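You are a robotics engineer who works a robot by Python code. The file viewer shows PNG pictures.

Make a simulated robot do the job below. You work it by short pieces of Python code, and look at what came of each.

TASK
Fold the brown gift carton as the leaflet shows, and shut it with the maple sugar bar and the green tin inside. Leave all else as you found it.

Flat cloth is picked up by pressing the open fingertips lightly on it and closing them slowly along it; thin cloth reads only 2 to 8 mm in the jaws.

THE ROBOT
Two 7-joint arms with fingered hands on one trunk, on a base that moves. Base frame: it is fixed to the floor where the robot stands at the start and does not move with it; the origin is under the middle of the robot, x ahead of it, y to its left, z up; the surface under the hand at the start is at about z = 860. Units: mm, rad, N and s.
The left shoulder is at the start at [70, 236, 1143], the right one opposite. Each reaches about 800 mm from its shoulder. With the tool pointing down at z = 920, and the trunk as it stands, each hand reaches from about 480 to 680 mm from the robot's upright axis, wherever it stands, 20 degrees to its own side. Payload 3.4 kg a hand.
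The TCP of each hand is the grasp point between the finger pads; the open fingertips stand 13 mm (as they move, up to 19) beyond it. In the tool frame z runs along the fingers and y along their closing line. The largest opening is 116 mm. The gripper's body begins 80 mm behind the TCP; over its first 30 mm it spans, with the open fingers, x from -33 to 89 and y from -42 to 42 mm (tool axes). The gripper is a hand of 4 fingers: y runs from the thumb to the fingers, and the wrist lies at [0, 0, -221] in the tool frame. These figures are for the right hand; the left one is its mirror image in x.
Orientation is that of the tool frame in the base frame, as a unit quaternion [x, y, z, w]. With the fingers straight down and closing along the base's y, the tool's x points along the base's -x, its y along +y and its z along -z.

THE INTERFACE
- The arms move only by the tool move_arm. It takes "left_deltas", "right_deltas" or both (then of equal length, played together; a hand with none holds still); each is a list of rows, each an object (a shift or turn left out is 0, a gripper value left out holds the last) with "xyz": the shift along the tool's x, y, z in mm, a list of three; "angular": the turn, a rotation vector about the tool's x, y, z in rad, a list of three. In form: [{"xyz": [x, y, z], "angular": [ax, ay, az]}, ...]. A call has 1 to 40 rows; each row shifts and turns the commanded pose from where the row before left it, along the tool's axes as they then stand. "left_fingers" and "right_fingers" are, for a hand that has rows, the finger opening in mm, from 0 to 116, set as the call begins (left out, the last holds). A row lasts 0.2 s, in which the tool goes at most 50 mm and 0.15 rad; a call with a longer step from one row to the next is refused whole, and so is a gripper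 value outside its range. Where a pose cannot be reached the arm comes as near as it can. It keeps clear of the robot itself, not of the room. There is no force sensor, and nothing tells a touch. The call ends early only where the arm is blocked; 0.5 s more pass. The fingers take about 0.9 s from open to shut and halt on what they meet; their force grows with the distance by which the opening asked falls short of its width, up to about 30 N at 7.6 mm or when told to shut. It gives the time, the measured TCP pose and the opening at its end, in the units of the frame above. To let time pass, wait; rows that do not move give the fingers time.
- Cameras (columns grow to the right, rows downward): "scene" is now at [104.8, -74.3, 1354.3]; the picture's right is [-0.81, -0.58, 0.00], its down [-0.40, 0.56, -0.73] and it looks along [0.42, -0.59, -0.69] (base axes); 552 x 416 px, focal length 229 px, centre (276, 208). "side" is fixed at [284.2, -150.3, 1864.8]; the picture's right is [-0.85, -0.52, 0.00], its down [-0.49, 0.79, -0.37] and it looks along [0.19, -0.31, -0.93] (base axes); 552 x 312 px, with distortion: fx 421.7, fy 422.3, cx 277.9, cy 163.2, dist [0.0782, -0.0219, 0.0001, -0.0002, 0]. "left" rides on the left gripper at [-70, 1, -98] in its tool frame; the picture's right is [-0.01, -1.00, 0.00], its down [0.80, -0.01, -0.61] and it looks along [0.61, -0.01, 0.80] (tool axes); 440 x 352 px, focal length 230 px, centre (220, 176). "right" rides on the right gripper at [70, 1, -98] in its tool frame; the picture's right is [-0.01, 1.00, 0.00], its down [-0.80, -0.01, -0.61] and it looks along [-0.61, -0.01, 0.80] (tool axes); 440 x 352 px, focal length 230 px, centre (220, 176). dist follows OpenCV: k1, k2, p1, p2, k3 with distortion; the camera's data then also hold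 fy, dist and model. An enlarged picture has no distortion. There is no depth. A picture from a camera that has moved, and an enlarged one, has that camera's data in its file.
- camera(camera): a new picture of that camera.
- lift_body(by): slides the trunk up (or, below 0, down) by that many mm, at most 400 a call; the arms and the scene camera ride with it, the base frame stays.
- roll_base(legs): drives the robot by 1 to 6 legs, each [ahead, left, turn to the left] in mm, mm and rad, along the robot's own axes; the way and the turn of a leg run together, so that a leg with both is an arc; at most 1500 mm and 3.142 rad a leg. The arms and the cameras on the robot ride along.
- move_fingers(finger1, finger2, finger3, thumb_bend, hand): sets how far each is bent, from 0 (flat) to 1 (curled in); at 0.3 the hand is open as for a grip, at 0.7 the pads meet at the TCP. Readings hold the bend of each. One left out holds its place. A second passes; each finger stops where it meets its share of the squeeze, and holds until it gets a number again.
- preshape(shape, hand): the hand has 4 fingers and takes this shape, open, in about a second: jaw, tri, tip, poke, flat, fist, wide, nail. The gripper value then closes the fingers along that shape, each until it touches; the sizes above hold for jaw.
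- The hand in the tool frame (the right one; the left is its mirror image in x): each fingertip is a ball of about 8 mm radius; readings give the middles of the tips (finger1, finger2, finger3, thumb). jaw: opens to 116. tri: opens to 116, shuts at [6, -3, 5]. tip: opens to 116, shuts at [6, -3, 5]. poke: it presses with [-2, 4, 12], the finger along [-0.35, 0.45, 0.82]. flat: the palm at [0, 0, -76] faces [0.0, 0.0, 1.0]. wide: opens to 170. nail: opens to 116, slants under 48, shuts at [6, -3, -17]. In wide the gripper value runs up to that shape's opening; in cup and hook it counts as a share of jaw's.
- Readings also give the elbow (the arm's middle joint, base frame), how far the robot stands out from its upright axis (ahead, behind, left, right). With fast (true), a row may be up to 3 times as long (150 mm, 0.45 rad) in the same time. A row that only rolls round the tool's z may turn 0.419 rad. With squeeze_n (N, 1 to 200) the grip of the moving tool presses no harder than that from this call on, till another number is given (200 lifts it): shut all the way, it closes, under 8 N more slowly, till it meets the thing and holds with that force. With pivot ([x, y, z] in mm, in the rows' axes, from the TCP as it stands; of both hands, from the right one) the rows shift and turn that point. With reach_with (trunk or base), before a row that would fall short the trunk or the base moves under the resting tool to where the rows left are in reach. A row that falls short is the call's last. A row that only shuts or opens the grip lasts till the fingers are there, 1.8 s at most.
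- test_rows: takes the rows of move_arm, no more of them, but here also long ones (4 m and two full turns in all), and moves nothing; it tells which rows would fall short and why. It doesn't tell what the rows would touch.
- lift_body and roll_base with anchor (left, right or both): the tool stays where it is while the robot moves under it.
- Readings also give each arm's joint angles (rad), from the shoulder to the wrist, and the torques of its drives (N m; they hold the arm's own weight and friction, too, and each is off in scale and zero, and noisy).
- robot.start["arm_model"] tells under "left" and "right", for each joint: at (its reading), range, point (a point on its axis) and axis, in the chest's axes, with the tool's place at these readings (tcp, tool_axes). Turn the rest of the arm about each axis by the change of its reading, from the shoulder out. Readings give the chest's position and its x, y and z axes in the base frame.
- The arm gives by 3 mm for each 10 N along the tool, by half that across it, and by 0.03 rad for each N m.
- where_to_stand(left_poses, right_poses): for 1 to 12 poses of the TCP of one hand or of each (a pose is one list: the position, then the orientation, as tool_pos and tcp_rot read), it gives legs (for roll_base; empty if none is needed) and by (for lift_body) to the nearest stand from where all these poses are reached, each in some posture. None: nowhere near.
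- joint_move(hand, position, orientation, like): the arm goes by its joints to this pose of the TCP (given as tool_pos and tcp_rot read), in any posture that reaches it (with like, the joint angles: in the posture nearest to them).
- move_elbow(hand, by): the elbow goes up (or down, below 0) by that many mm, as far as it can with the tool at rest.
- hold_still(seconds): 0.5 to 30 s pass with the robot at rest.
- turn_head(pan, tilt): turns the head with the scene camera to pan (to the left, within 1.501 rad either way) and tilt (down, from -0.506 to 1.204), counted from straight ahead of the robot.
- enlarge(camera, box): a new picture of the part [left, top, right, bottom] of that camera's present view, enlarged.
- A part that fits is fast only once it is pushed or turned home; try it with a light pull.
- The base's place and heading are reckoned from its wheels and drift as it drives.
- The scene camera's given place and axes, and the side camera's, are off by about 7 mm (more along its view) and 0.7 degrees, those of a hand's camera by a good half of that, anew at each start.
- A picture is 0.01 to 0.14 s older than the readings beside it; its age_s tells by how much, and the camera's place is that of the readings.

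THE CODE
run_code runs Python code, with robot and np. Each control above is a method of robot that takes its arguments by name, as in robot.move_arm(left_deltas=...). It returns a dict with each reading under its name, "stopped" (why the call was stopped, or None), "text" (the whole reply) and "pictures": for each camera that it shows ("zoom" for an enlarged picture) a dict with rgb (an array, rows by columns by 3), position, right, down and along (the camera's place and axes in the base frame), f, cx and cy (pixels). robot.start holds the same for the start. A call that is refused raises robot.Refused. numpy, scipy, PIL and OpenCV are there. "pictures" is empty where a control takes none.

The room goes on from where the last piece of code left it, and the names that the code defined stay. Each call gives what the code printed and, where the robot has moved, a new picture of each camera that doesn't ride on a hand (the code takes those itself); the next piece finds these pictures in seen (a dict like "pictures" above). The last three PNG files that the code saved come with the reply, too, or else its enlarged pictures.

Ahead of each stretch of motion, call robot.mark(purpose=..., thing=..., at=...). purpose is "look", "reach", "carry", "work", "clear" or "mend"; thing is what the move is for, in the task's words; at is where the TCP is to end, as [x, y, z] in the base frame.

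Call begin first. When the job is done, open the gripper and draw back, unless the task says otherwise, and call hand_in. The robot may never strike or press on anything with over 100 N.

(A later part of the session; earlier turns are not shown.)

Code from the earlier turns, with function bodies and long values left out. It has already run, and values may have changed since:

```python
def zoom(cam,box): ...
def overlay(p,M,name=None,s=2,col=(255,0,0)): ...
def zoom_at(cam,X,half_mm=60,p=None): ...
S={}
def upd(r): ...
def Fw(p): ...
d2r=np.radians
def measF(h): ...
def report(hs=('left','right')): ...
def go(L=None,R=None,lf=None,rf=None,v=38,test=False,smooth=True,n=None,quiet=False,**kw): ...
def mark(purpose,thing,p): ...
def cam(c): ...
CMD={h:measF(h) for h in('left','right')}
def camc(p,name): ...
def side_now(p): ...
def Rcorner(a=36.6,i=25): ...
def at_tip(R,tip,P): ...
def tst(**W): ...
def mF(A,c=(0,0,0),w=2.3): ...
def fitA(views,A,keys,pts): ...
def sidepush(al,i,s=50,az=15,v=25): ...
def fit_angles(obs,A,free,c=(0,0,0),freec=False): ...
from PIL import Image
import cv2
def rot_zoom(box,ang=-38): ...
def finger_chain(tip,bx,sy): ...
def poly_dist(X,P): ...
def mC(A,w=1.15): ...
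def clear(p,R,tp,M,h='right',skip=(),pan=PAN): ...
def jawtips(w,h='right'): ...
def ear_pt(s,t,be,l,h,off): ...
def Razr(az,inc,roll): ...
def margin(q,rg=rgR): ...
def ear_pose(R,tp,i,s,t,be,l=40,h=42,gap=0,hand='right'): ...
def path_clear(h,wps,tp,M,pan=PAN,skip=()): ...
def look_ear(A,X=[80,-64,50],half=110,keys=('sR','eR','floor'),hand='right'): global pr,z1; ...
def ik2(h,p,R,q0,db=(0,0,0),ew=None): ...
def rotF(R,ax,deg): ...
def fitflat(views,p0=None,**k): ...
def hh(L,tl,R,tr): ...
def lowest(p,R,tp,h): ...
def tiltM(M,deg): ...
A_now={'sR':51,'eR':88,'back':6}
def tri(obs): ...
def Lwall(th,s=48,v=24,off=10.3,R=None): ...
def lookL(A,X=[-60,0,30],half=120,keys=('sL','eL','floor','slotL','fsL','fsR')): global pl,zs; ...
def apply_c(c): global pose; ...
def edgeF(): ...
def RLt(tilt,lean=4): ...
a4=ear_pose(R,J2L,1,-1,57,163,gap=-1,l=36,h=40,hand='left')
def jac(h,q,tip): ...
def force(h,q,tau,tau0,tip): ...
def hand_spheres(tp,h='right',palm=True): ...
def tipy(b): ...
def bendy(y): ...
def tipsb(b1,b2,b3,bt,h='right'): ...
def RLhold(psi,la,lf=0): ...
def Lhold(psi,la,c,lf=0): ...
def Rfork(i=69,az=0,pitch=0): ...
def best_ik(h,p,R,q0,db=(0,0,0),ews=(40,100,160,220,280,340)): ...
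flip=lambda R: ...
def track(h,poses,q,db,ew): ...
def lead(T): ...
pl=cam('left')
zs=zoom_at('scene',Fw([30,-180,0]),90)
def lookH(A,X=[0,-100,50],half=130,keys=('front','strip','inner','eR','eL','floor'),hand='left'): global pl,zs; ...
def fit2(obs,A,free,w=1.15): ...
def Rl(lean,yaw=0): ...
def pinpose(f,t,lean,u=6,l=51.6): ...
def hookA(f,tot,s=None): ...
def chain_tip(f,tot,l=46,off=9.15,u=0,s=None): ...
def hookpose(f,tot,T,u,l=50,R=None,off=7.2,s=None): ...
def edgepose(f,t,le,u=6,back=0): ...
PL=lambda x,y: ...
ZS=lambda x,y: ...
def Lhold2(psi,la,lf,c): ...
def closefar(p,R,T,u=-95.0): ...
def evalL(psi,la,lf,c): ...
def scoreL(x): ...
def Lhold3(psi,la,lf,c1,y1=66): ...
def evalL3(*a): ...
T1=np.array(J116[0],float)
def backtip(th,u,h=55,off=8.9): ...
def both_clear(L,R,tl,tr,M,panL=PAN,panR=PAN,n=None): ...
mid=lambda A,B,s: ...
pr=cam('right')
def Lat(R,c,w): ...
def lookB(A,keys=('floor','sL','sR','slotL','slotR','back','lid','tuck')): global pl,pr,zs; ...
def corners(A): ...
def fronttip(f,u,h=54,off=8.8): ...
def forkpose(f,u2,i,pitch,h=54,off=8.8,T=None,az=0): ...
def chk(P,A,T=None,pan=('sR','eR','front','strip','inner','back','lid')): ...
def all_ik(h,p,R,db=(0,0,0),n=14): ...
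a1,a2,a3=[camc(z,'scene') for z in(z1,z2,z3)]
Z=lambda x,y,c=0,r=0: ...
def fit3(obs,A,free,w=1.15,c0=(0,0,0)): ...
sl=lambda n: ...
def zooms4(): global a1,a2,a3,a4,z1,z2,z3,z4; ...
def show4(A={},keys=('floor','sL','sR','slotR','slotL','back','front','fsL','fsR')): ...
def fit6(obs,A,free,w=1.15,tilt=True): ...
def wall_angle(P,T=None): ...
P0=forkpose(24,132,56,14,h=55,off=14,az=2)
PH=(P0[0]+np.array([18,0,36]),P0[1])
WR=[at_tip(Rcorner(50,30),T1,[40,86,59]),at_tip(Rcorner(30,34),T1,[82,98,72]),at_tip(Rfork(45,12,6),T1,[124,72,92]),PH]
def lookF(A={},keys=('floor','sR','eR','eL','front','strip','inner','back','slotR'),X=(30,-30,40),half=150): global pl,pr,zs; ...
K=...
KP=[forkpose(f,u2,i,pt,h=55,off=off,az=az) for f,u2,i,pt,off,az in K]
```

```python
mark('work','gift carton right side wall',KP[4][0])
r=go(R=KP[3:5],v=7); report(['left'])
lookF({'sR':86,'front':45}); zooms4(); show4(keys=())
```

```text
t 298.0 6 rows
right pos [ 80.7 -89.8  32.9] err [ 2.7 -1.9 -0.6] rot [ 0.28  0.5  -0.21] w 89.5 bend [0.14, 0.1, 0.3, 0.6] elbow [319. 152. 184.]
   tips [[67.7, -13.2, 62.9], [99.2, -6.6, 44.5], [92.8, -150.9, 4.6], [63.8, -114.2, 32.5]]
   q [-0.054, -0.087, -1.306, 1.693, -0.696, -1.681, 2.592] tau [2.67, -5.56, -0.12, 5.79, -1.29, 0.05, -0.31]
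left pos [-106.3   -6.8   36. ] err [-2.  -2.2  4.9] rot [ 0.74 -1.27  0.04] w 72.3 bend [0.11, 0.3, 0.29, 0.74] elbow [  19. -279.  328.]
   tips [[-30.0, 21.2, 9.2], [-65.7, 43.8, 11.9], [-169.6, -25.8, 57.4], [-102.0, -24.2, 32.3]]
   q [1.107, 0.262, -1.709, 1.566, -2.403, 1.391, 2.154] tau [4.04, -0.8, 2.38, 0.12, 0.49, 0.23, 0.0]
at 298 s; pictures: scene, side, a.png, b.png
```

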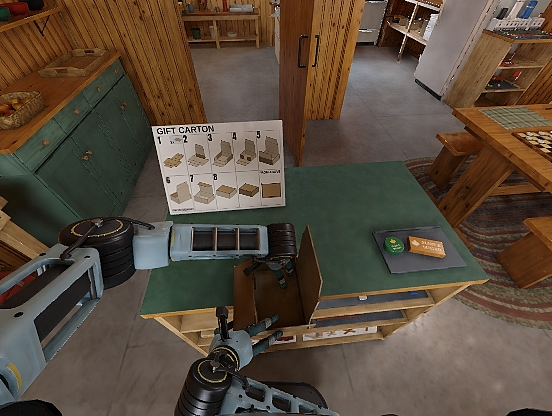

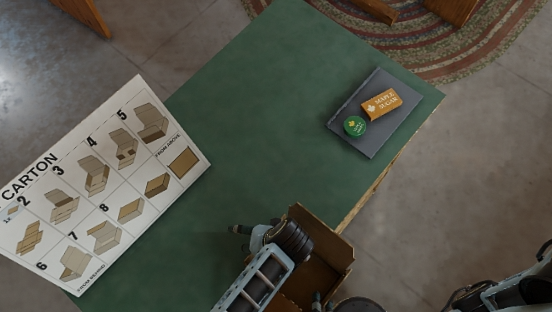

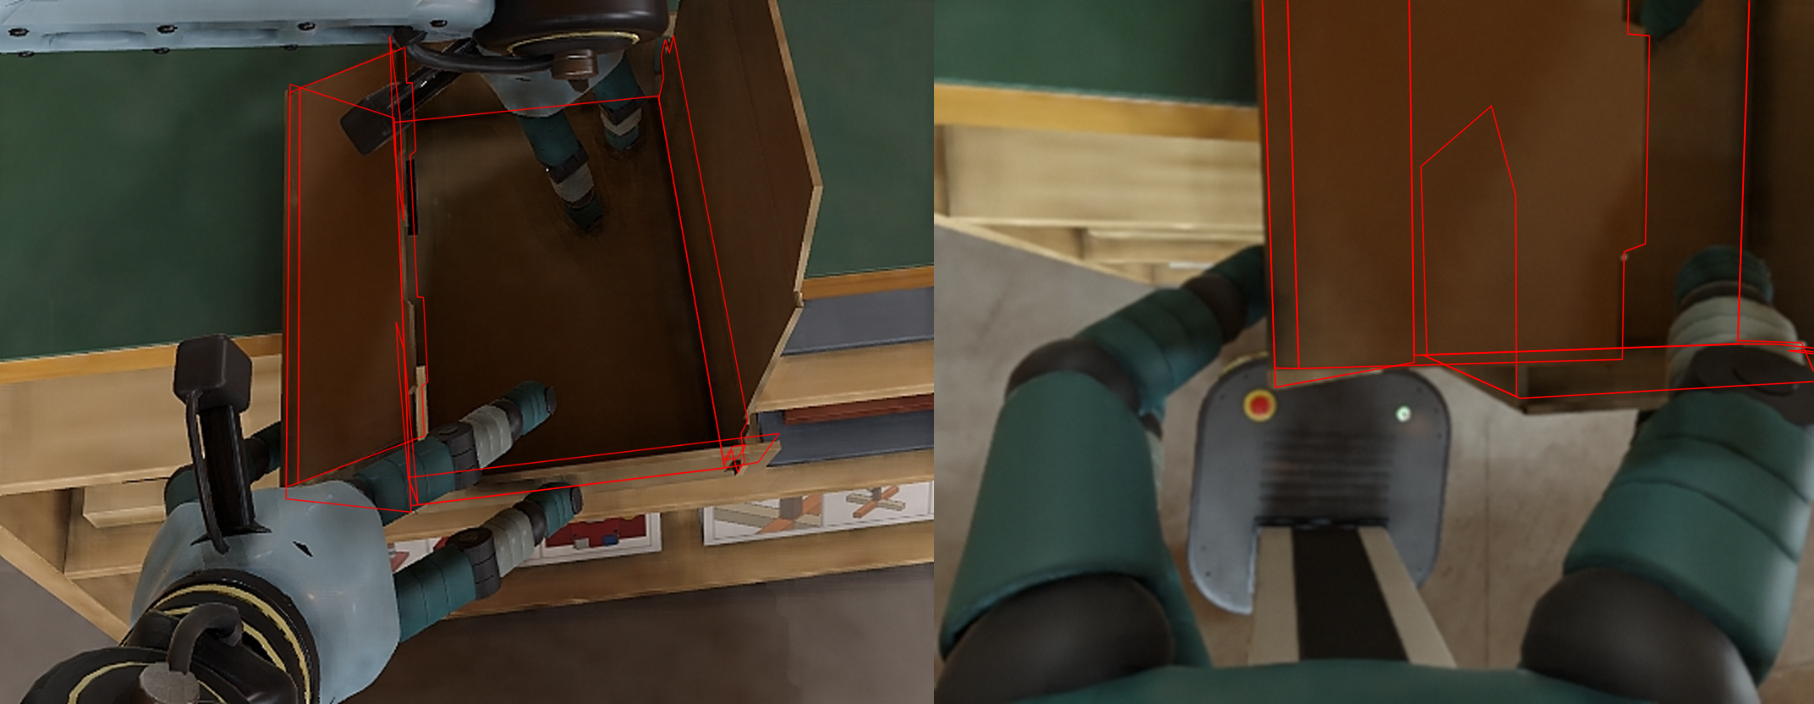

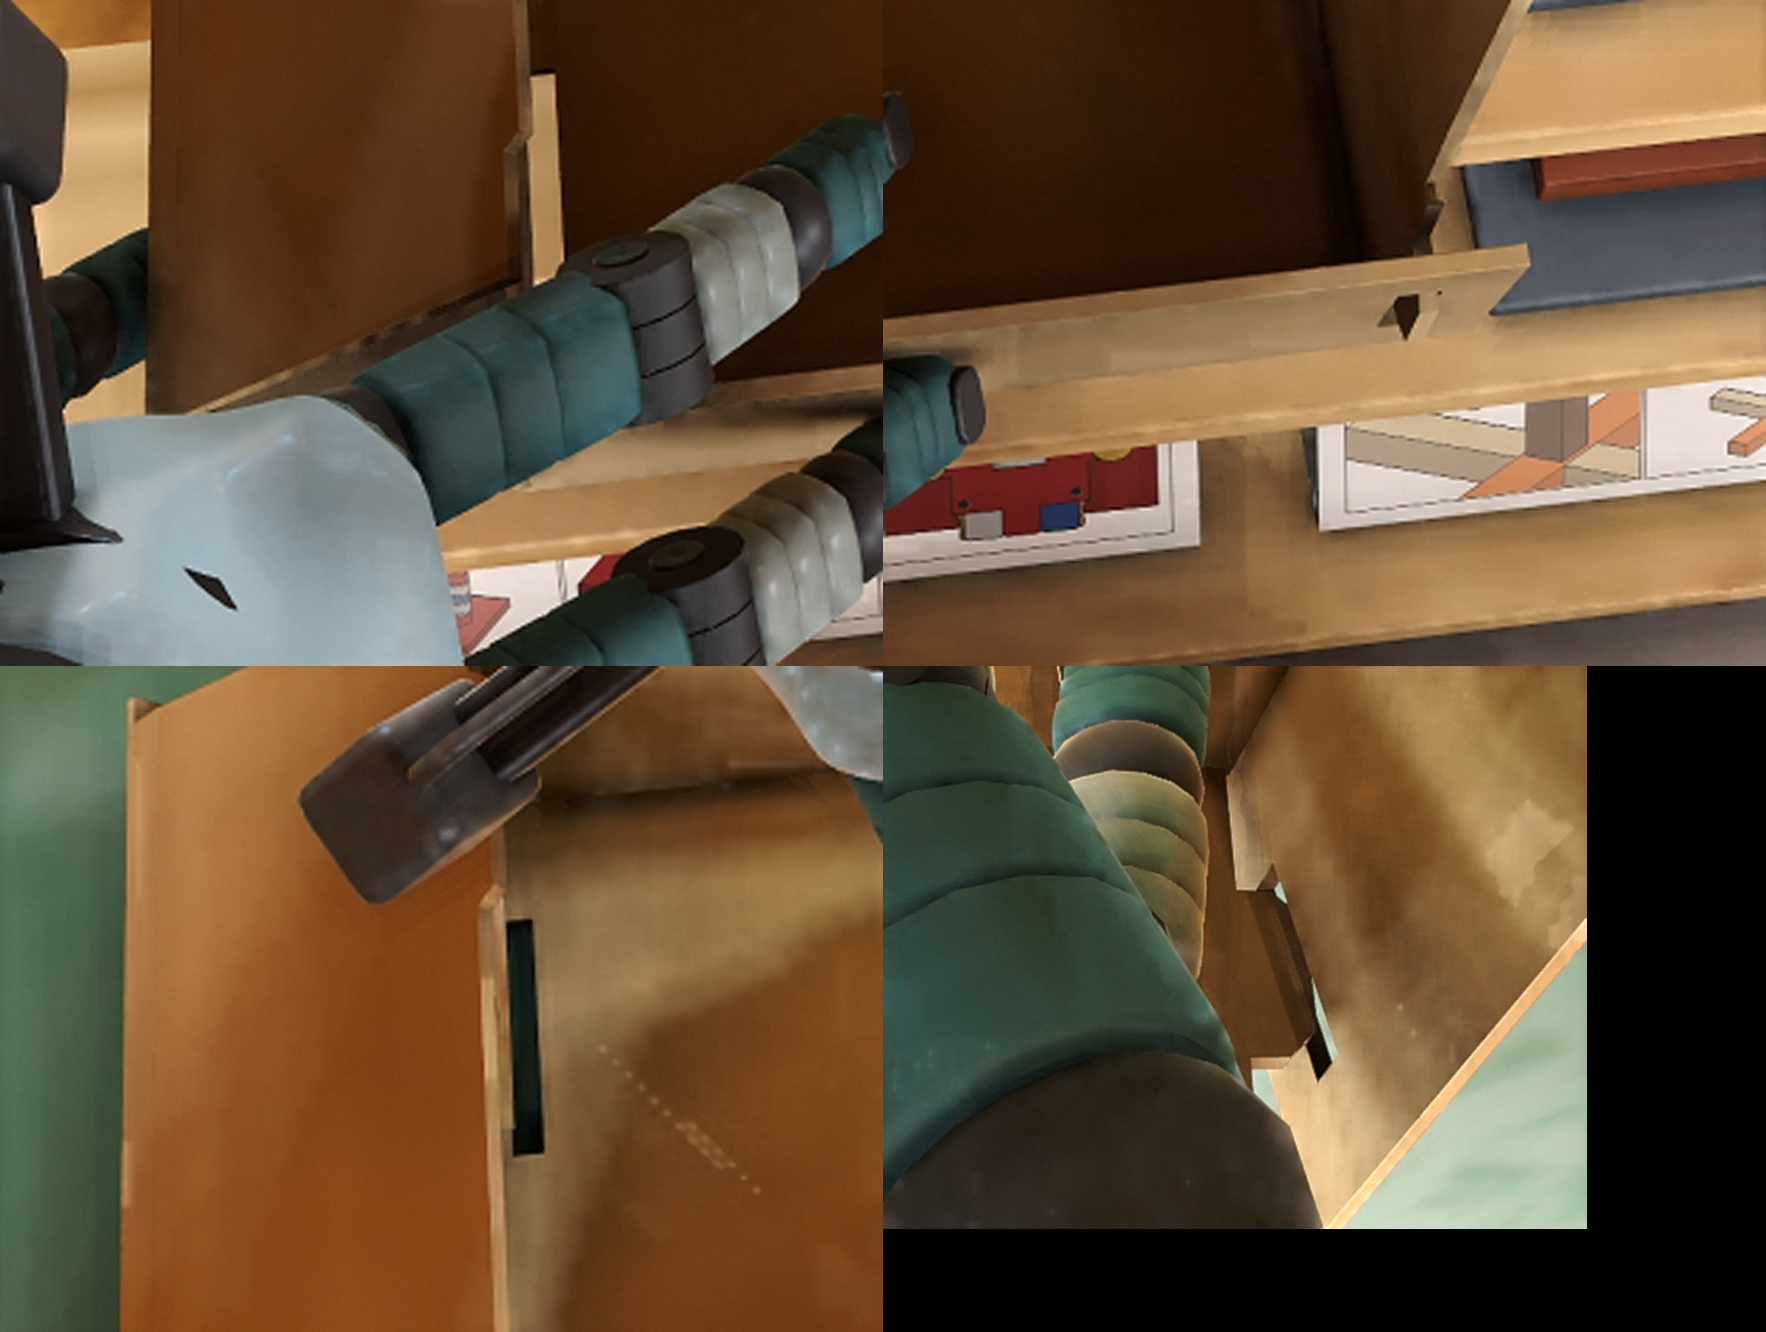

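```python
p,R_=CMD['right']; mark('work','gift carton side walls',p+[-5.5,0,0])
r=go(R=[(p+[-5.5,0,0],R_)],n=2)
r=upd(robot.move_fingers(thumb_bend=.83,hand='left')); report()
lookF({'sR':90,'sL':90,'front':43}); zooms4(); show4(keys=())
```

```text
t 298.8 2 rows
right pos [ 75.4 -89.3  32.8] err [ 2.8 -1.4 -0.7] rot [ 0.46  0.54 -0.39] w 89.7 bend [0.14, 0.09, 0.3, 0.6] elbow [318. 152. 182.]
   tips [[62.6, -12.8, 63.0], [95.2, -5.1, 44.2], [87.3, -150.4, 4.3], [59.1, -113.0, 33.1]]
   q [-0.047, -0.094, -1.295, 1.686, -0.693, -1.677, 2.585] tau [4.12, -6.2, 0.75, 5.53, -1.42, 0.18, -0.31]
left pos [-107.7   -6.6   36.7] err [-3.4 -2.   5.6] rot [ 0.79 -0.9   0.12] w 64.3 bend [0.1, 0.3, 0.29, 0.8] elbow [  19. -281.  330.]
   tips [[-30.8, 21.5, 10.6], [-67.2, 44.1, 12.4], [-170.8, -25.7, 58.5], [-93.1, -19.7, 34.7]]
   q [1.107, 0.265, -1.71, 1.569, -2.41, 1.388, 2.157] tau [3.34, -1.46, 1.92, 1.18, 0.78, -0.2, -0.12]
right pos [ 74.8 -88.9  32.5] err [ 2.2 -1.  -1. ] rot [ 0.27 -0.02 -0.86] w 86.6 bend [0.14, 0.09, 0.3, 0.6] elbow [314. 148. 180.]
   tips [[62.4, -12.2, 62.3], [95.2, -4.8, 43.8], [86.5, -150.2, 4.3], [55.5, -110.4, 35.4]]
   q [-0.049, -0.098, -1.288, 1.684, -0.688, -1.681, 2.583] tau [4.07, -6.89, 0.19, 5.54, -1.26, 0.83, -0.37]
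at 300 s; pictures: scene, side, a.png, b.png
```

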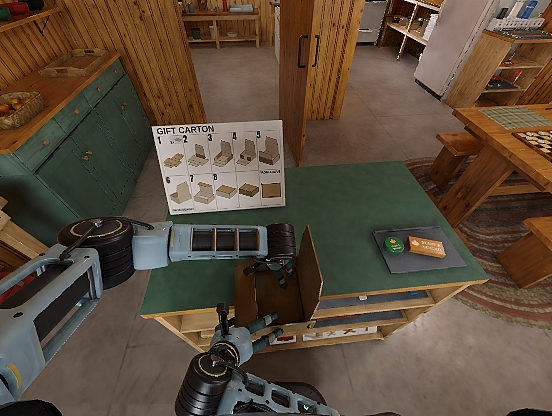

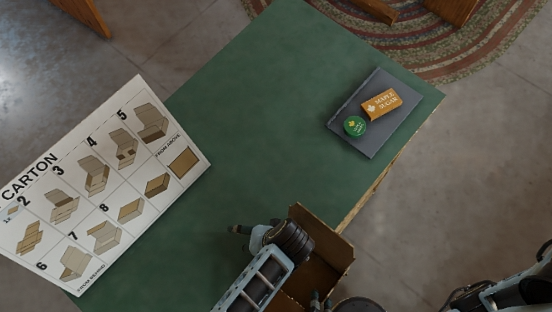

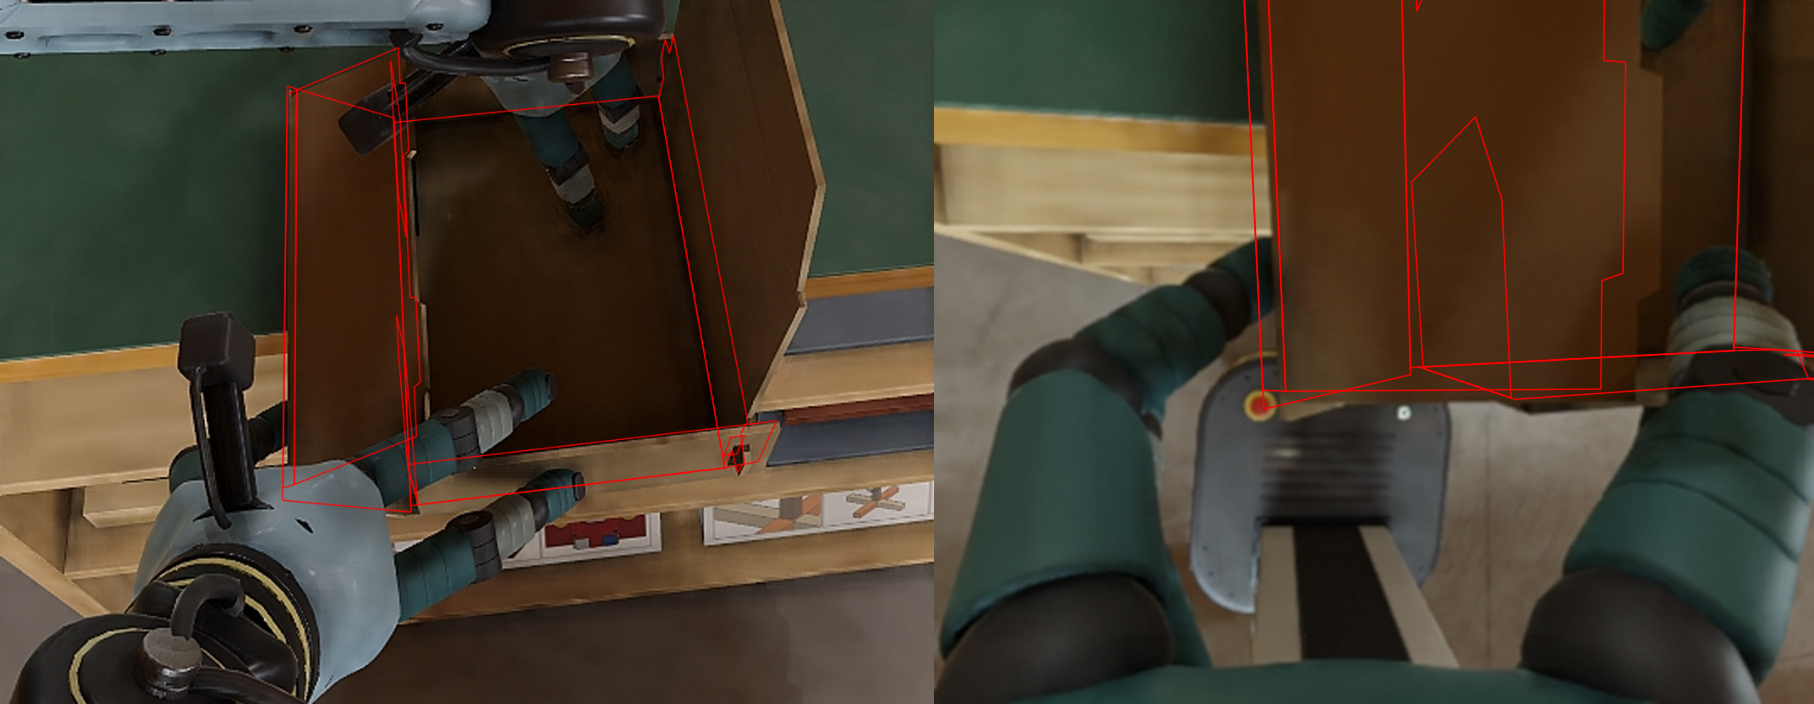

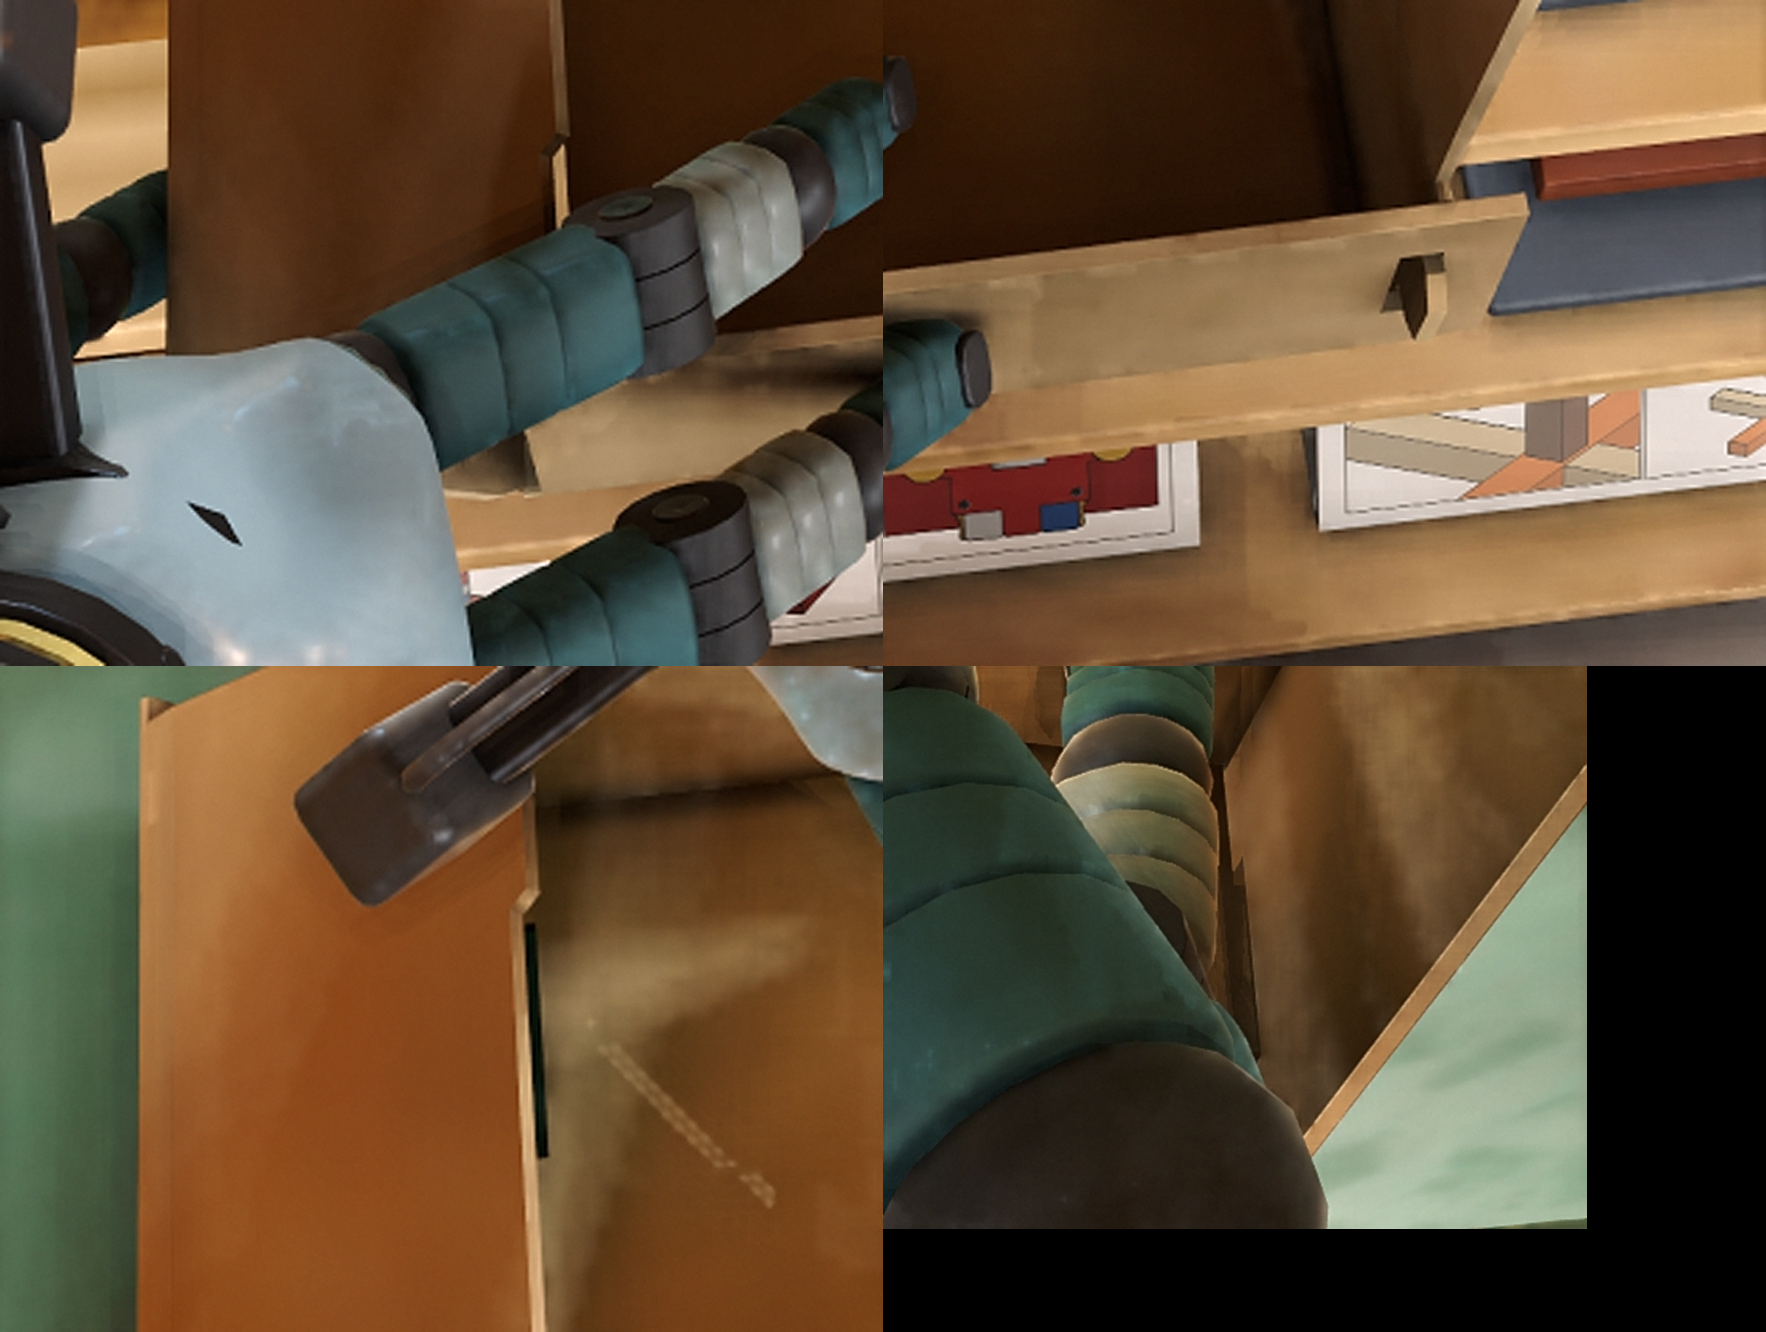

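```python
A_now.update(sL=90,sR=90,eL=90.5,eR=88.5,back=87.5)
K2=[(55,90.5,60,10,55),(68,91,65,7,54.5),(79,91,68,4,54),(88,91,70,2.5,53.5)]
KP2=[forkpose(f,u2,i,pt,h=h,off=8.3) for f,u2,i,pt,h in K2]
print(tst(R=KP2))
mark('work','gift carton front wall',KP2[-1][0])
r=go(R=KP2,v=9); report(['left'])
lookF({'front':87,'strip':97}); zooms4(); show4(keys=())
```

```text
every row is in reach
t 302.3 8 rows
right pos [ 75.4 -54.7  54.3] err [ 3.6 -1.2  0.1] rot [-0.07 -0.12 -0.82] w 87.4 bend [0.14, 0.15, 0.3, 0.59] elbow [325. 174. 181.]
   tips [[60.4, 26.2, 67.2], [94.9, 24.5, 52.6], [90.0, -120.1, 40.2], [57.7, -75.9, 56.2]]
   q [-0.096, -0.023, -1.08, 1.96, -0.41, -1.747, 2.421] tau [5.69, -5.14, 1.32, 6.46, -1.72, 0.75, -0.56]
left pos [-104.4   -3.1   36.7] err [-0.1  1.5  5.6] rot [ 1.15 -0.96  0.89] w 63.7 bend [0.08, 0.29, 0.29, 0.82] elbow [  17. -279.  327.]
   tips [[-25.7, 28.5, 10.4], [-64.4, 48.5, 12.0], [-167.2, -23.2, 58.3], [-87.7, -14.7, 36.1]]
   q [1.103, 0.26, -1.707, 1.564, -2.412, 1.389, 2.169] tau [3.95, 0.74, 0.3, -0.23, 0.56, 1.39, -0.56]
at 302 s; pictures: scene, side, a.png, b.png
```

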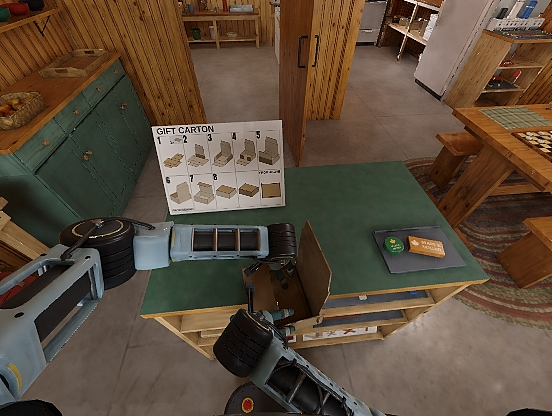

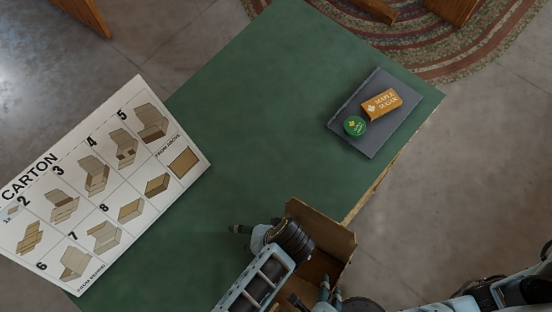

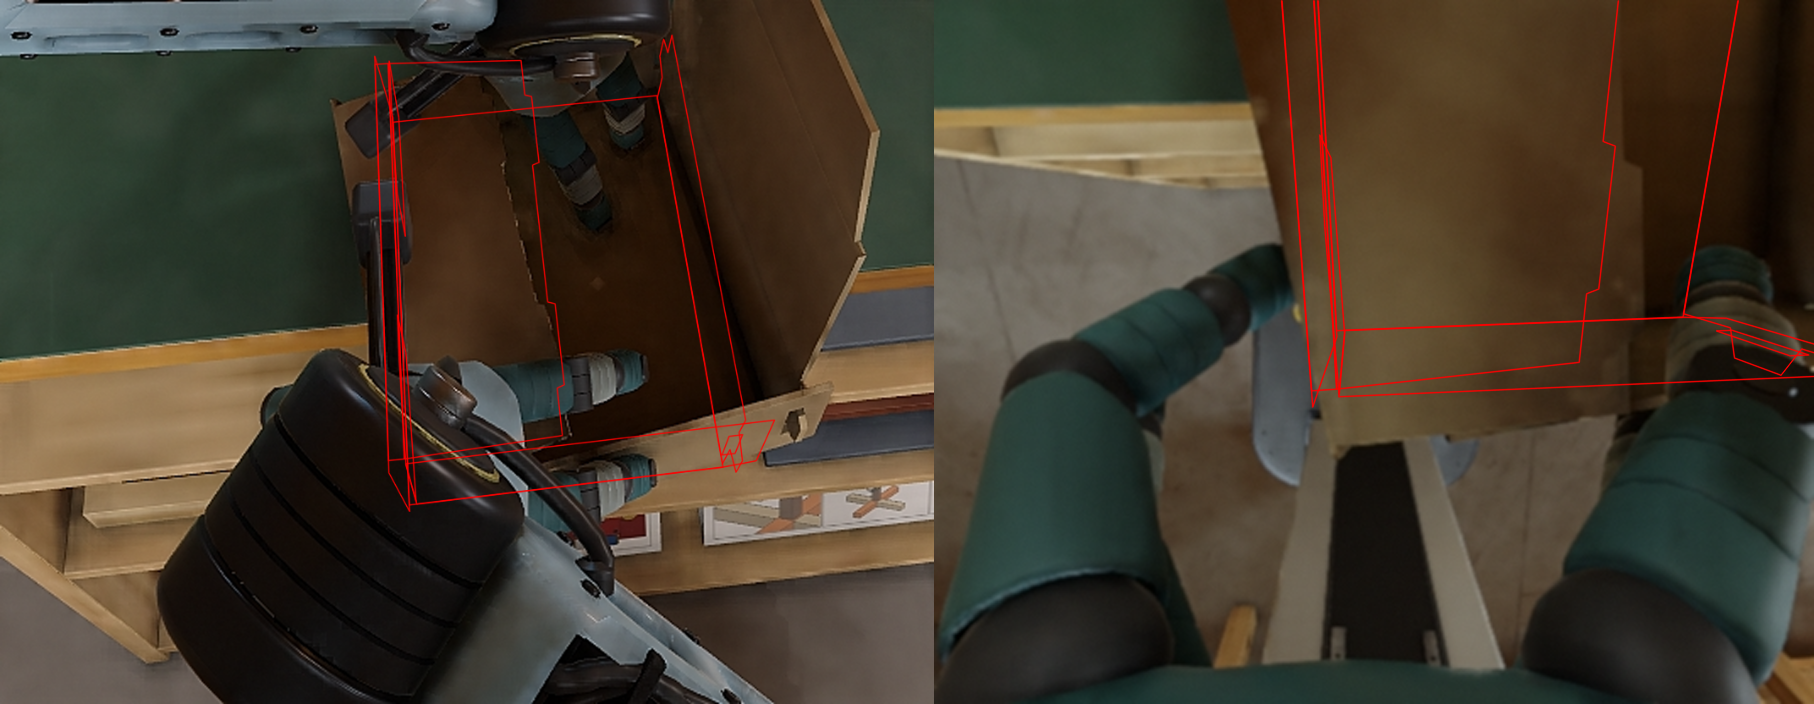

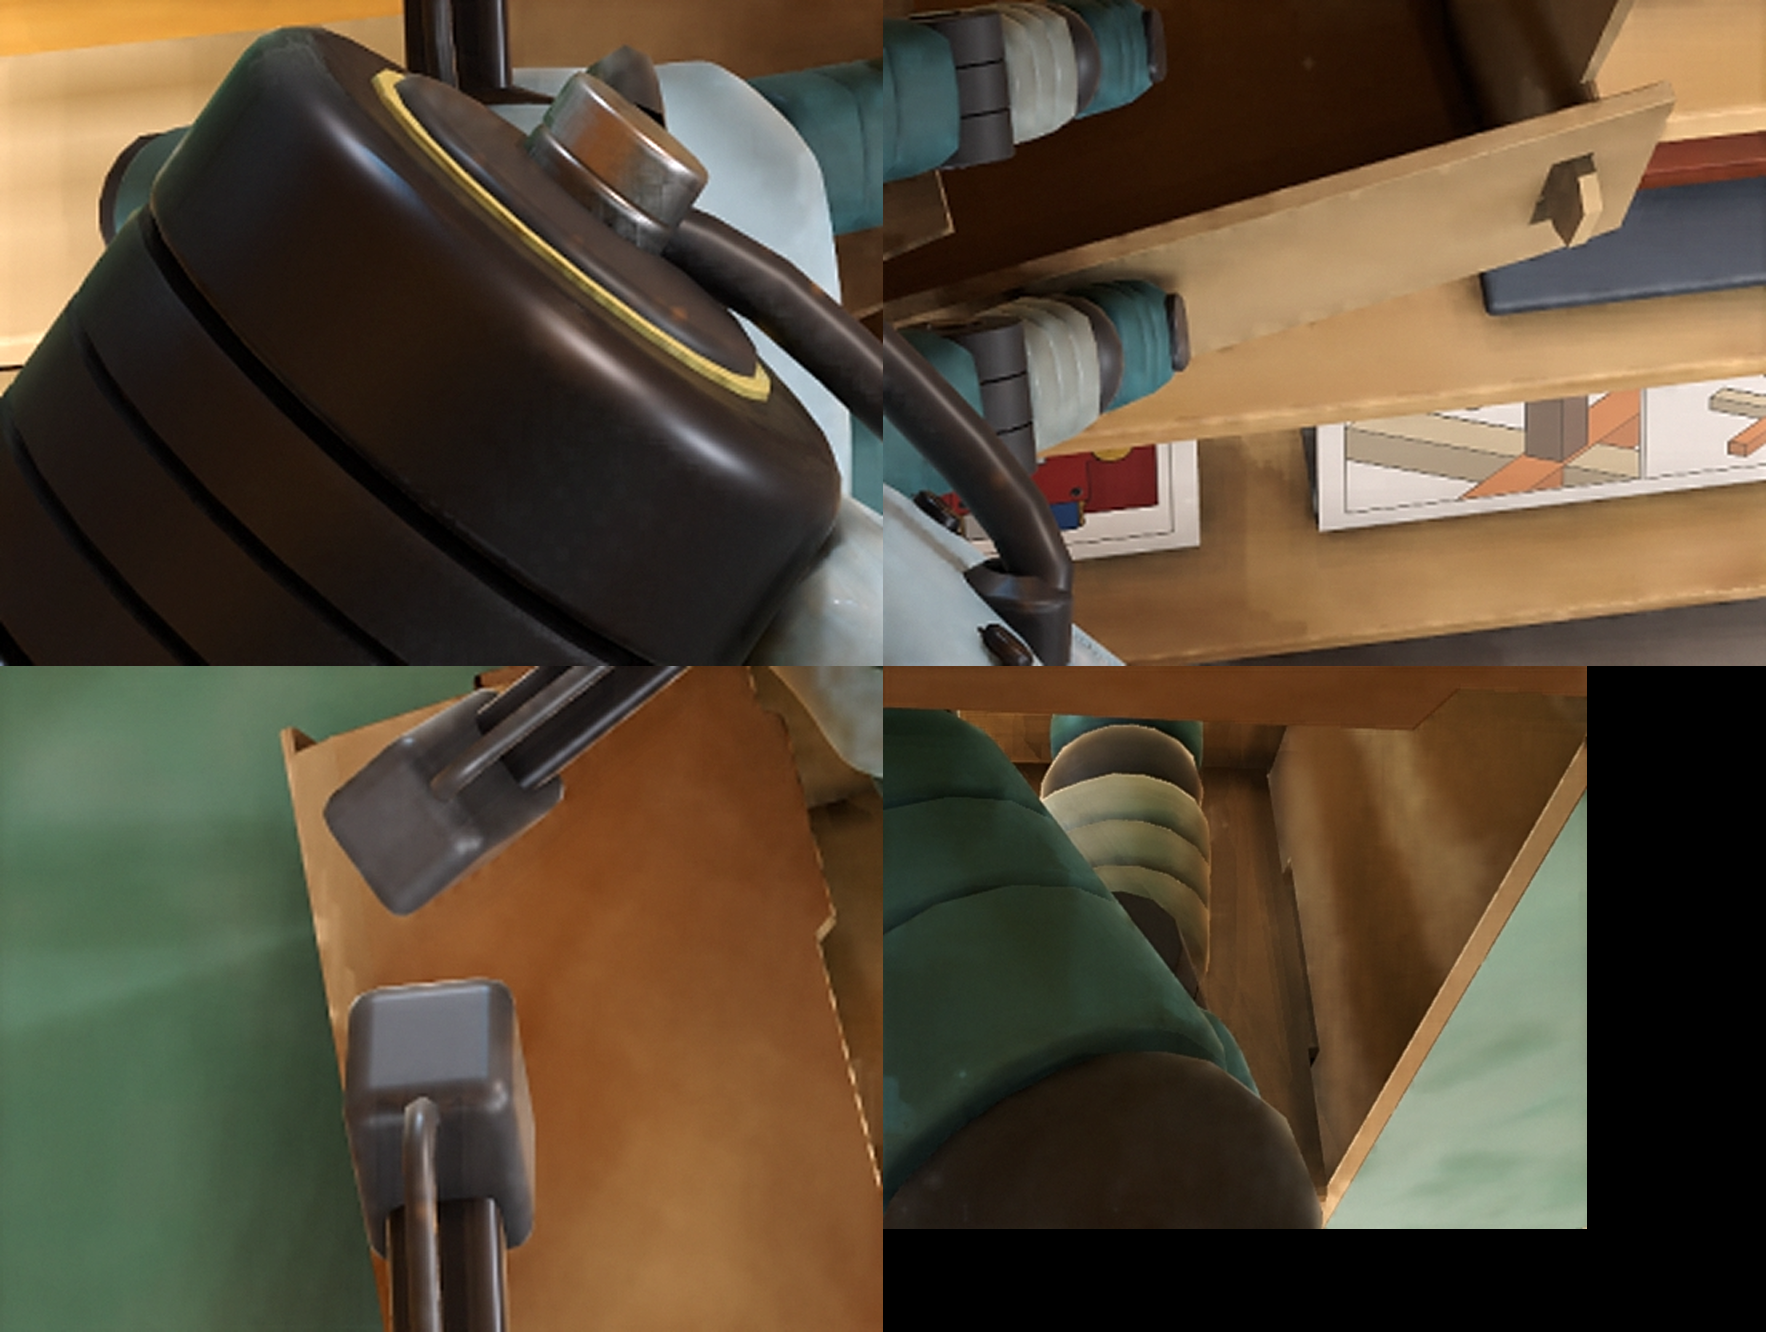

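```python
s_=camc(zs,'scene'); k_=zs['rgb'].shape[1]/934; q=camc(pl,'left'); qr=camc(pr,'right')
obs=[(a3,('front',1),Z(287,731,0,1)),(a2,'slotR',Z(1565,188,1)),(a2,('sR',2),Z(1668,90,1)),(a2,('inner',10),Z(948,232,1)),
     (s_,('tuck',2),ZS(875,131)),(s_,('lid',2),ZS(861,255)),(a4,('floor',3),Z(1270,772,1,1)),(qr,('front',2),PL(1338,455)),(qr,('inner',10),PL(1638,412)),(a3,('inner',5),Z(820,940,0,1))]
x,Mx=fit6(obs,{**A_now,'front':72,'strip':100},['back','sR','front','strip'])
x,Mx=fit6(obs,{**A_now,'front':72,'strip':100},['back','sR','front','strip'],tilt=False)
Image.fromarray(np.hstack([overlay(q,{k:Mx[k] for k in('sL','inner','floor','back')}),overlay(qr,{k:Mx[k] for k in('sR','inner','front','floor','back')})])).save('a.png')
zz=zoom_at('side',Fw([0,0,30]),150); Image.fromarray(overlay(side_now(zz),{k:Mx[k] for k in('sR','inner','front','floor','back','tuck')})).save('b.png')
```

```text
{'back': 87.4, 'sR': 88.8, 'front': 68.0, 'strip': 98.8} [ 4.2 14.2 -8.3  1.1 -1.2  2.5] res [ 0.6 -0.1 -1.3 -1.6  0.6  0.5  0.4 -0.4 -0.3  0.3  0.3 -0.4 -0.3 -0.1  0.5  0.5 -2.5  0.4 -0.4 -0.2]
{'back': 88.8, 'sR': 89.3, 'front': 66.6, 'strip': 97.1} [ 2.4 14.7 -8.6  0.   0.   0. ] res [ 0.4 -0.1 -0.8 -2.2  1.6  0.3  0.7  0.1  0.1  6.1  0.5  4.2  1.7 -1.2  1.6 -1.3 -2.9  0.2 -0.9 -0.6]
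at 302 s; pictures: a.png, b.png
```

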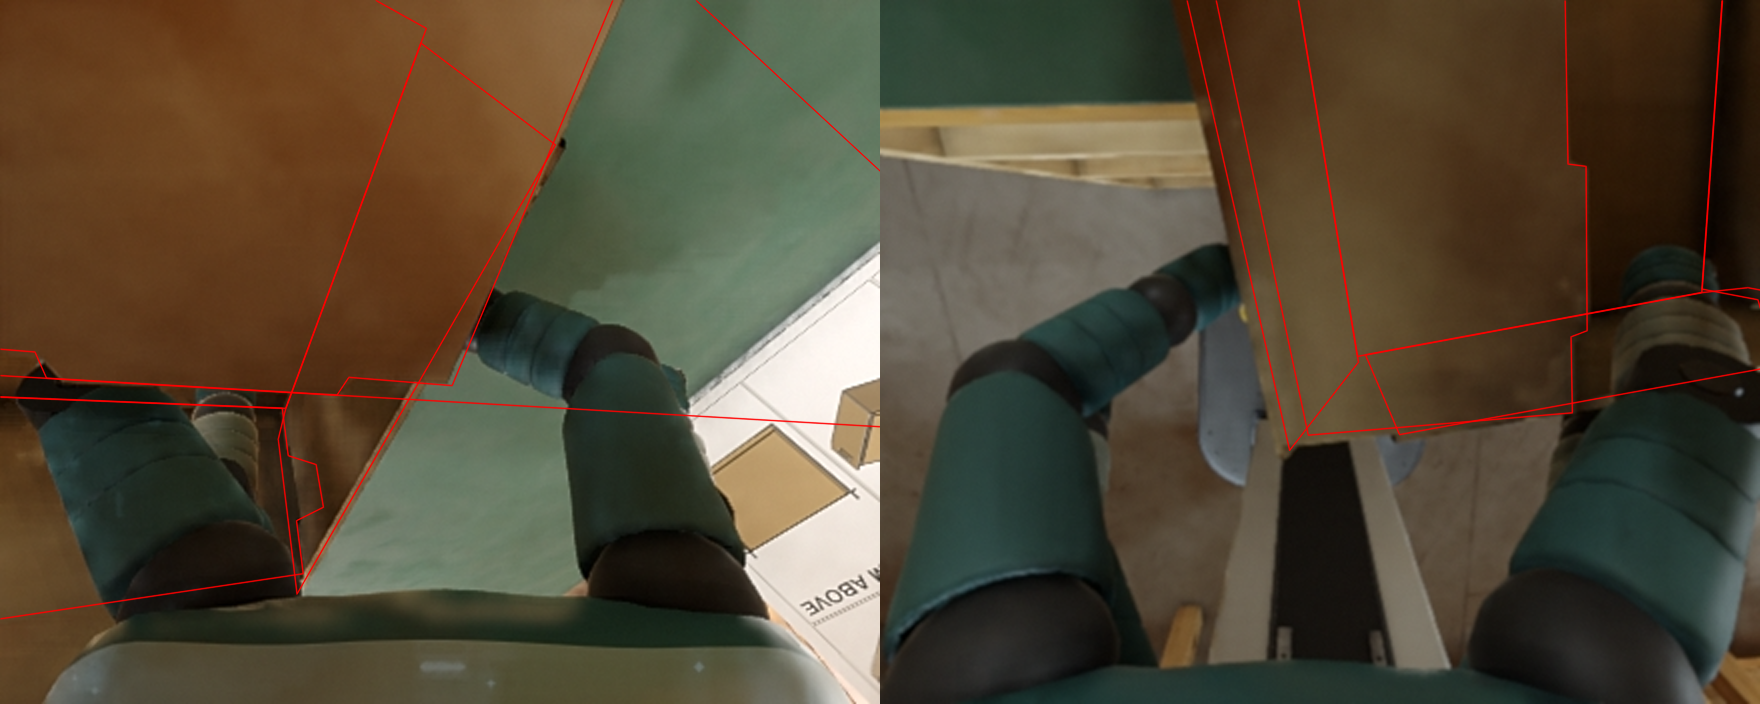

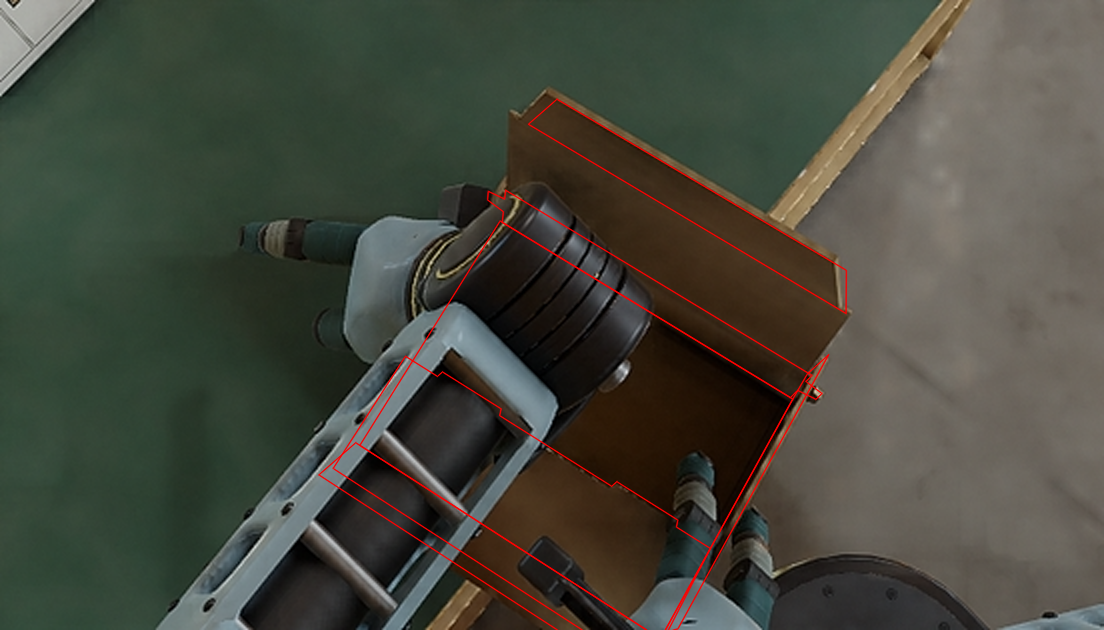

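```python
apply_c((2.6,14.5,-8.5)); A_now.update(front=67.5,strip=98.5,back=88,sR=89.5); print(edgeF()); report(); print(S['left_fingertips'],S['right_fingertips'])
LL=measF('left'); RR=measF('right'); tL=np.array(S['left_fingertips']); tR=np.array(S['right_fingertips']); tR0=tR.copy(); tR0[0]=[18.4,92,-12]
for f,st,inn in[(67.5,98.5,0),(72,99,0),(76,99,0),(80,98,0),(85,97,0),(90,96,0),(90,98,10),(90,100,25)]:
    M=mC({**A_now,'front':f,'strip':st,'inner':inn}); print(f,inn,clear(*LL,tL,M,'left',pan=['inner']),clear(*RR,tR,M,pan=['inner']),clear(*RR,tR0,M,pan=['inner']),M['inner'][3].round(1))
print(clear(*LL,tL,mC(A_now),'left',pan=['back','lid','tuck','sL','floor']))
```

```text
(np.float64(7.12717617836147), np.float64(0.15327177794471625))
left pos [-108.4   -1.6   36.7] err [0.1 1.4 5.6] rot [ 1.   -1.12  0.89] w 63.7 bend [0.08, 0.29, 0.29, 0.82] elbow [ -29. -292.  327.]
   tips [[-25.9, 18.0, 10.4], [-61.3, 43.5, 12.0], [-173.6, -12.2, 58.3], [-93.6, -15.5, 36.1]]
   q [1.103, 0.26, -1.707, 1.564, -2.412, 1.389, 2.169] tau [3.95, 0.74, 0.3, -0.23, 0.56, 1.39, -0.56]
right pos [ 61.8 -79.2  54.3] err [ 3.4 -1.7  0.1] rot [-0.09 -0.11 -0.82] w 87.4 bend [0.14, 0.15, 0.3, 0.59] elbow [343. 110. 181.]
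   tips [[58.9, 3.0, 67.2], [92.8, -3.8, 52.6], [66.6, -146.0, 40.2], [41.1, -97.6, 56.2]]
   q [-0.096, -0.023, -1.08, 1.96, -0.41, -1.747, 2.421] tau [5.69, -5.14, 1.32, 6.46, -1.72, 0.75, -0.56]
[[-18.3, 86.7, -5.7], [19.0, 66.9, 5.3], [19.0, -66.7, 3.7], [-18.5, 6.9, -4.6]] [[18.4, 81.1, -3.4], [-19.0, 79.3, -1.5], [-18.5, -65.7, 5.4], [17.3, -21.4, 3.3]]
67.5 0 {'inner': (10.4, '1p0.7')} {'inner': (4.3, 'Td0.0')} {'inner': (4.3, 'Td0.0')} [-63.  -22.6  78. ]
72 0 {'inner': (6.1, '1p0.5')} {'inner': (4.7, '1d0.3')} {'inner': (7.8, '2d0.6')} [-63.  -16.7  73.7]
76 0 {'inner': (2.6, '1p0.5')} {'inner': (2.3, '1d0.3')} {'inner': (6.2, '2d0.4')} [-63.  -11.7  70. ]
80 0 {'inner': (-1.3, '1p0.3')} {'inner': (-0.5, '1d0.1')} {'inner': (5.1, '2d0.3')} [-63.   -7.1  67.2]
85 0 {'inner': (-4.5, '1p0.2')} {'inner': (-3.0, '1d0.0')} {'inner': (4.2, '2d0.1')} [-63.   -1.5  63. ]
90 0 {'inner': (-7.9, '1p0.2')} {'inner': (-0.4, '1d0.0')} {'inner': (3.1, '2d0.1')} [-63.    3.8  58.3]
90 10 {'inner': (-1.7, '1d0.9')} {'inner': (3.3, '2d0.0')} {'inner': (3.3, '2d0.0')} [-63.    0.9  44.8]
90 25 {'inner': (2.7, 'Td0.0')} {'inner': (16.1, '2d0.0')} {'inner': (16.1, '2d0.0')} [-63.   -7.6  27.5]
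{'back': (14.5, '2d0.0'), 'lid': (20.6, '2p0.2'), 'tuck': (26.9, 'wrist'), 'sL': (-1.8, 'Td0.0'), 'floor': (0.1, '1d0.0')}
at 302 s; pictures: none, as the robot has not moved
```

```python
Msw=[mC({**A_now,'front':f,'strip':st,'inner':inn}) for f,st,inn in[(67.5,98.5,0),(72,99,0),(76,99,0),(80,98,0),(85,97,0),(90,96,0),(90,98,10),(90,100,25)]]
Xt=LL[0]+LL[1]@tL[3]; psi_=np.degrees(np.arctan2(LL[1][1,1],LL[1][0,1])); print(psi_,np.degrees(np.arcsin(-LL[1][2,1])))
tLn=tL.copy(); tLn[0]=[-19,66,5]
def Lturn(tilt,yaw,back=0):
    R=rotF(rotF(rotF(LL[1],[-np.sin(d2r(psi_)),np.cos(d2r(psi_)),0],-tilt),[0,0,1],yaw),[1,0,0],-back); return at_tip(R,tL[3],Xt)
for tilt,yaw,back in[(11,12,0),(14,10,3),(18,8,3),(18,12,3),(14,6,6)]:
    P=Lturn(tilt,yaw,back)
    for T in(tL,tLn):
        print(tilt,yaw,back,min(clear(*P,T,M,'left',pan=['inner'])['inner'] for M in Msw),clear(*P,T,mC(A_now),'left',pan=['back','lid','tuck','floor']),clear(*P,T,mC(A_now),'left',pan=['sL'],skip=('Td0',))['sL'],(P[0]+T[:3]@P[1].T).round(0).tolist())
sc=cam('scene'); zl=zoom('scene',[130,110,330,260]); Image.fromarray(zl['rgb']).save('b.png')
```

```text
26.285081674039056 19.59044483483168
11 12 0 (2.7, 'Td0.0') {'back': (7.3, '2d0.0'), 'lid': (15.4, '2d0.9'), 'tuck': (39.5, 'wrist'), 'floor': (12.7, '2d0.0')} (4.7, '2p0.2') [[-32.0, 34.0, 25.0], [-71.0, 51.0, 23.0], [-175.0, -31.0, 45.0]]
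11 12 0 (0.4, '1d1.0') {'back': (7.3, '2d0.0'), 'lid': (15.4, '2d0.9'), 'tuck': (39.5, 'wrist'), 'floor': (7.5, '1d0.0')} (4.7, '2p0.2') [[-49.0, 21.0, 18.0], [-71.0, 51.0, 23.0], [-175.0, -31.0, 45.0]]
14 10 3 (2.7, 'Td0.0') {'back': (8.3, '2d0.0'), 'lid': (15.6, '2d0.9'), 'tuck': (36.3, 'wrist'), 'floor': (12.3, '2d0.0')} (4.7, '2p0.2') [[-30.0, 31.0, 27.0], [-69.0, 50.0, 23.0], [-176.0, -28.0, 41.0]]
14 10 3 (-0.4, '1d0.9') {'back': (8.3, '2d0.0'), 'lid': (15.6, '2d0.9'), 'tuck': (36.3, 'wrist'), 'floor': (8.7, '1d0.0')} (4.7, '2p0.2') [[-48.0, 19.0, 19.0], [-69.0, 50.0, 23.0], [-176.0, -28.0, 41.0]]
18 8 3 (2.7, 'Td0.0') {'back': (8.9, '2d0.0'), 'lid': (16.8, '2d0.7'), 'tuck': (47.4, 'wrist'), 'floor': (16.5, '2d0.0')} (6.1, '2d0.9') [[-28.0, 29.0, 33.0], [-66.0, 50.0, 27.0], [-176.0, -25.0, 36.0]]
18 8 3 (-2.2, '1d0.9') {'back': (8.9, '2d0.0'), 'lid': (16.8, '2d0.7'), 'tuck': (47.4, 'wrist'), 'floor': (12.8, '1d0.0')} (6.1, '2d0.9') [[-46.0, 18.0, 23.0], [-66.0, 50.0, 27.0], [-176.0, -25.0, 36.0]]
18 12 3 (2.7, 'Td0.0') {'back': (7.1, '2d0.0'), 'lid': (15.4, '2d0.7'), 'tuck': (46.7, 'wrist'), 'floor': (16.4, '2d0.0')} (2.1, '2d0.9') [[-31.0, 34.0, 32.0], [-71.0, 51.0, 27.0], [-175.0, -31.0, 36.0]]
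18 12 3 (0.6, '1d0.9') {'back': (7.1, '2d0.0'), 'lid': (15.4, '2d0.7'), 'tuck': (46.7, 'wrist'), 'floor': (12.7, '1d0.0')} (2.1, '2d0.9') [[-48.0, 21.0, 23.0], [-71.0, 51.0, 27.0], [-175.0, -31.0, 36.0]]
14 6 6 (1.4, '1d0.9') {'back': (10.9, '2d0.0'), 'lid': (16.4, '2d1.0'), 'tuck': (26.4, 'wrist'), 'floor': (9.1, '2d0.0')} (6.6, '2p0.2') [[-26.0, 26.0, 25.0], [-64.0, 47.0, 19.0], [-176.0, -22.0, 41.0]]
14 6 6 (-2.4, '1d0.9') {'back': (10.9, '2d0.0'), 'lid': (16.4, '2d1.0'), 'tuck': (26.4, 'wrist'), 'floor': (7.3, '1d0.0')} (6.6, '2p0.2') [[-45.0, 14.0, 18.0], [-64.0, 47.0, 19.0], [-176.0, -22.0, 41.0]]
at 302 s; pictures: b.png
```

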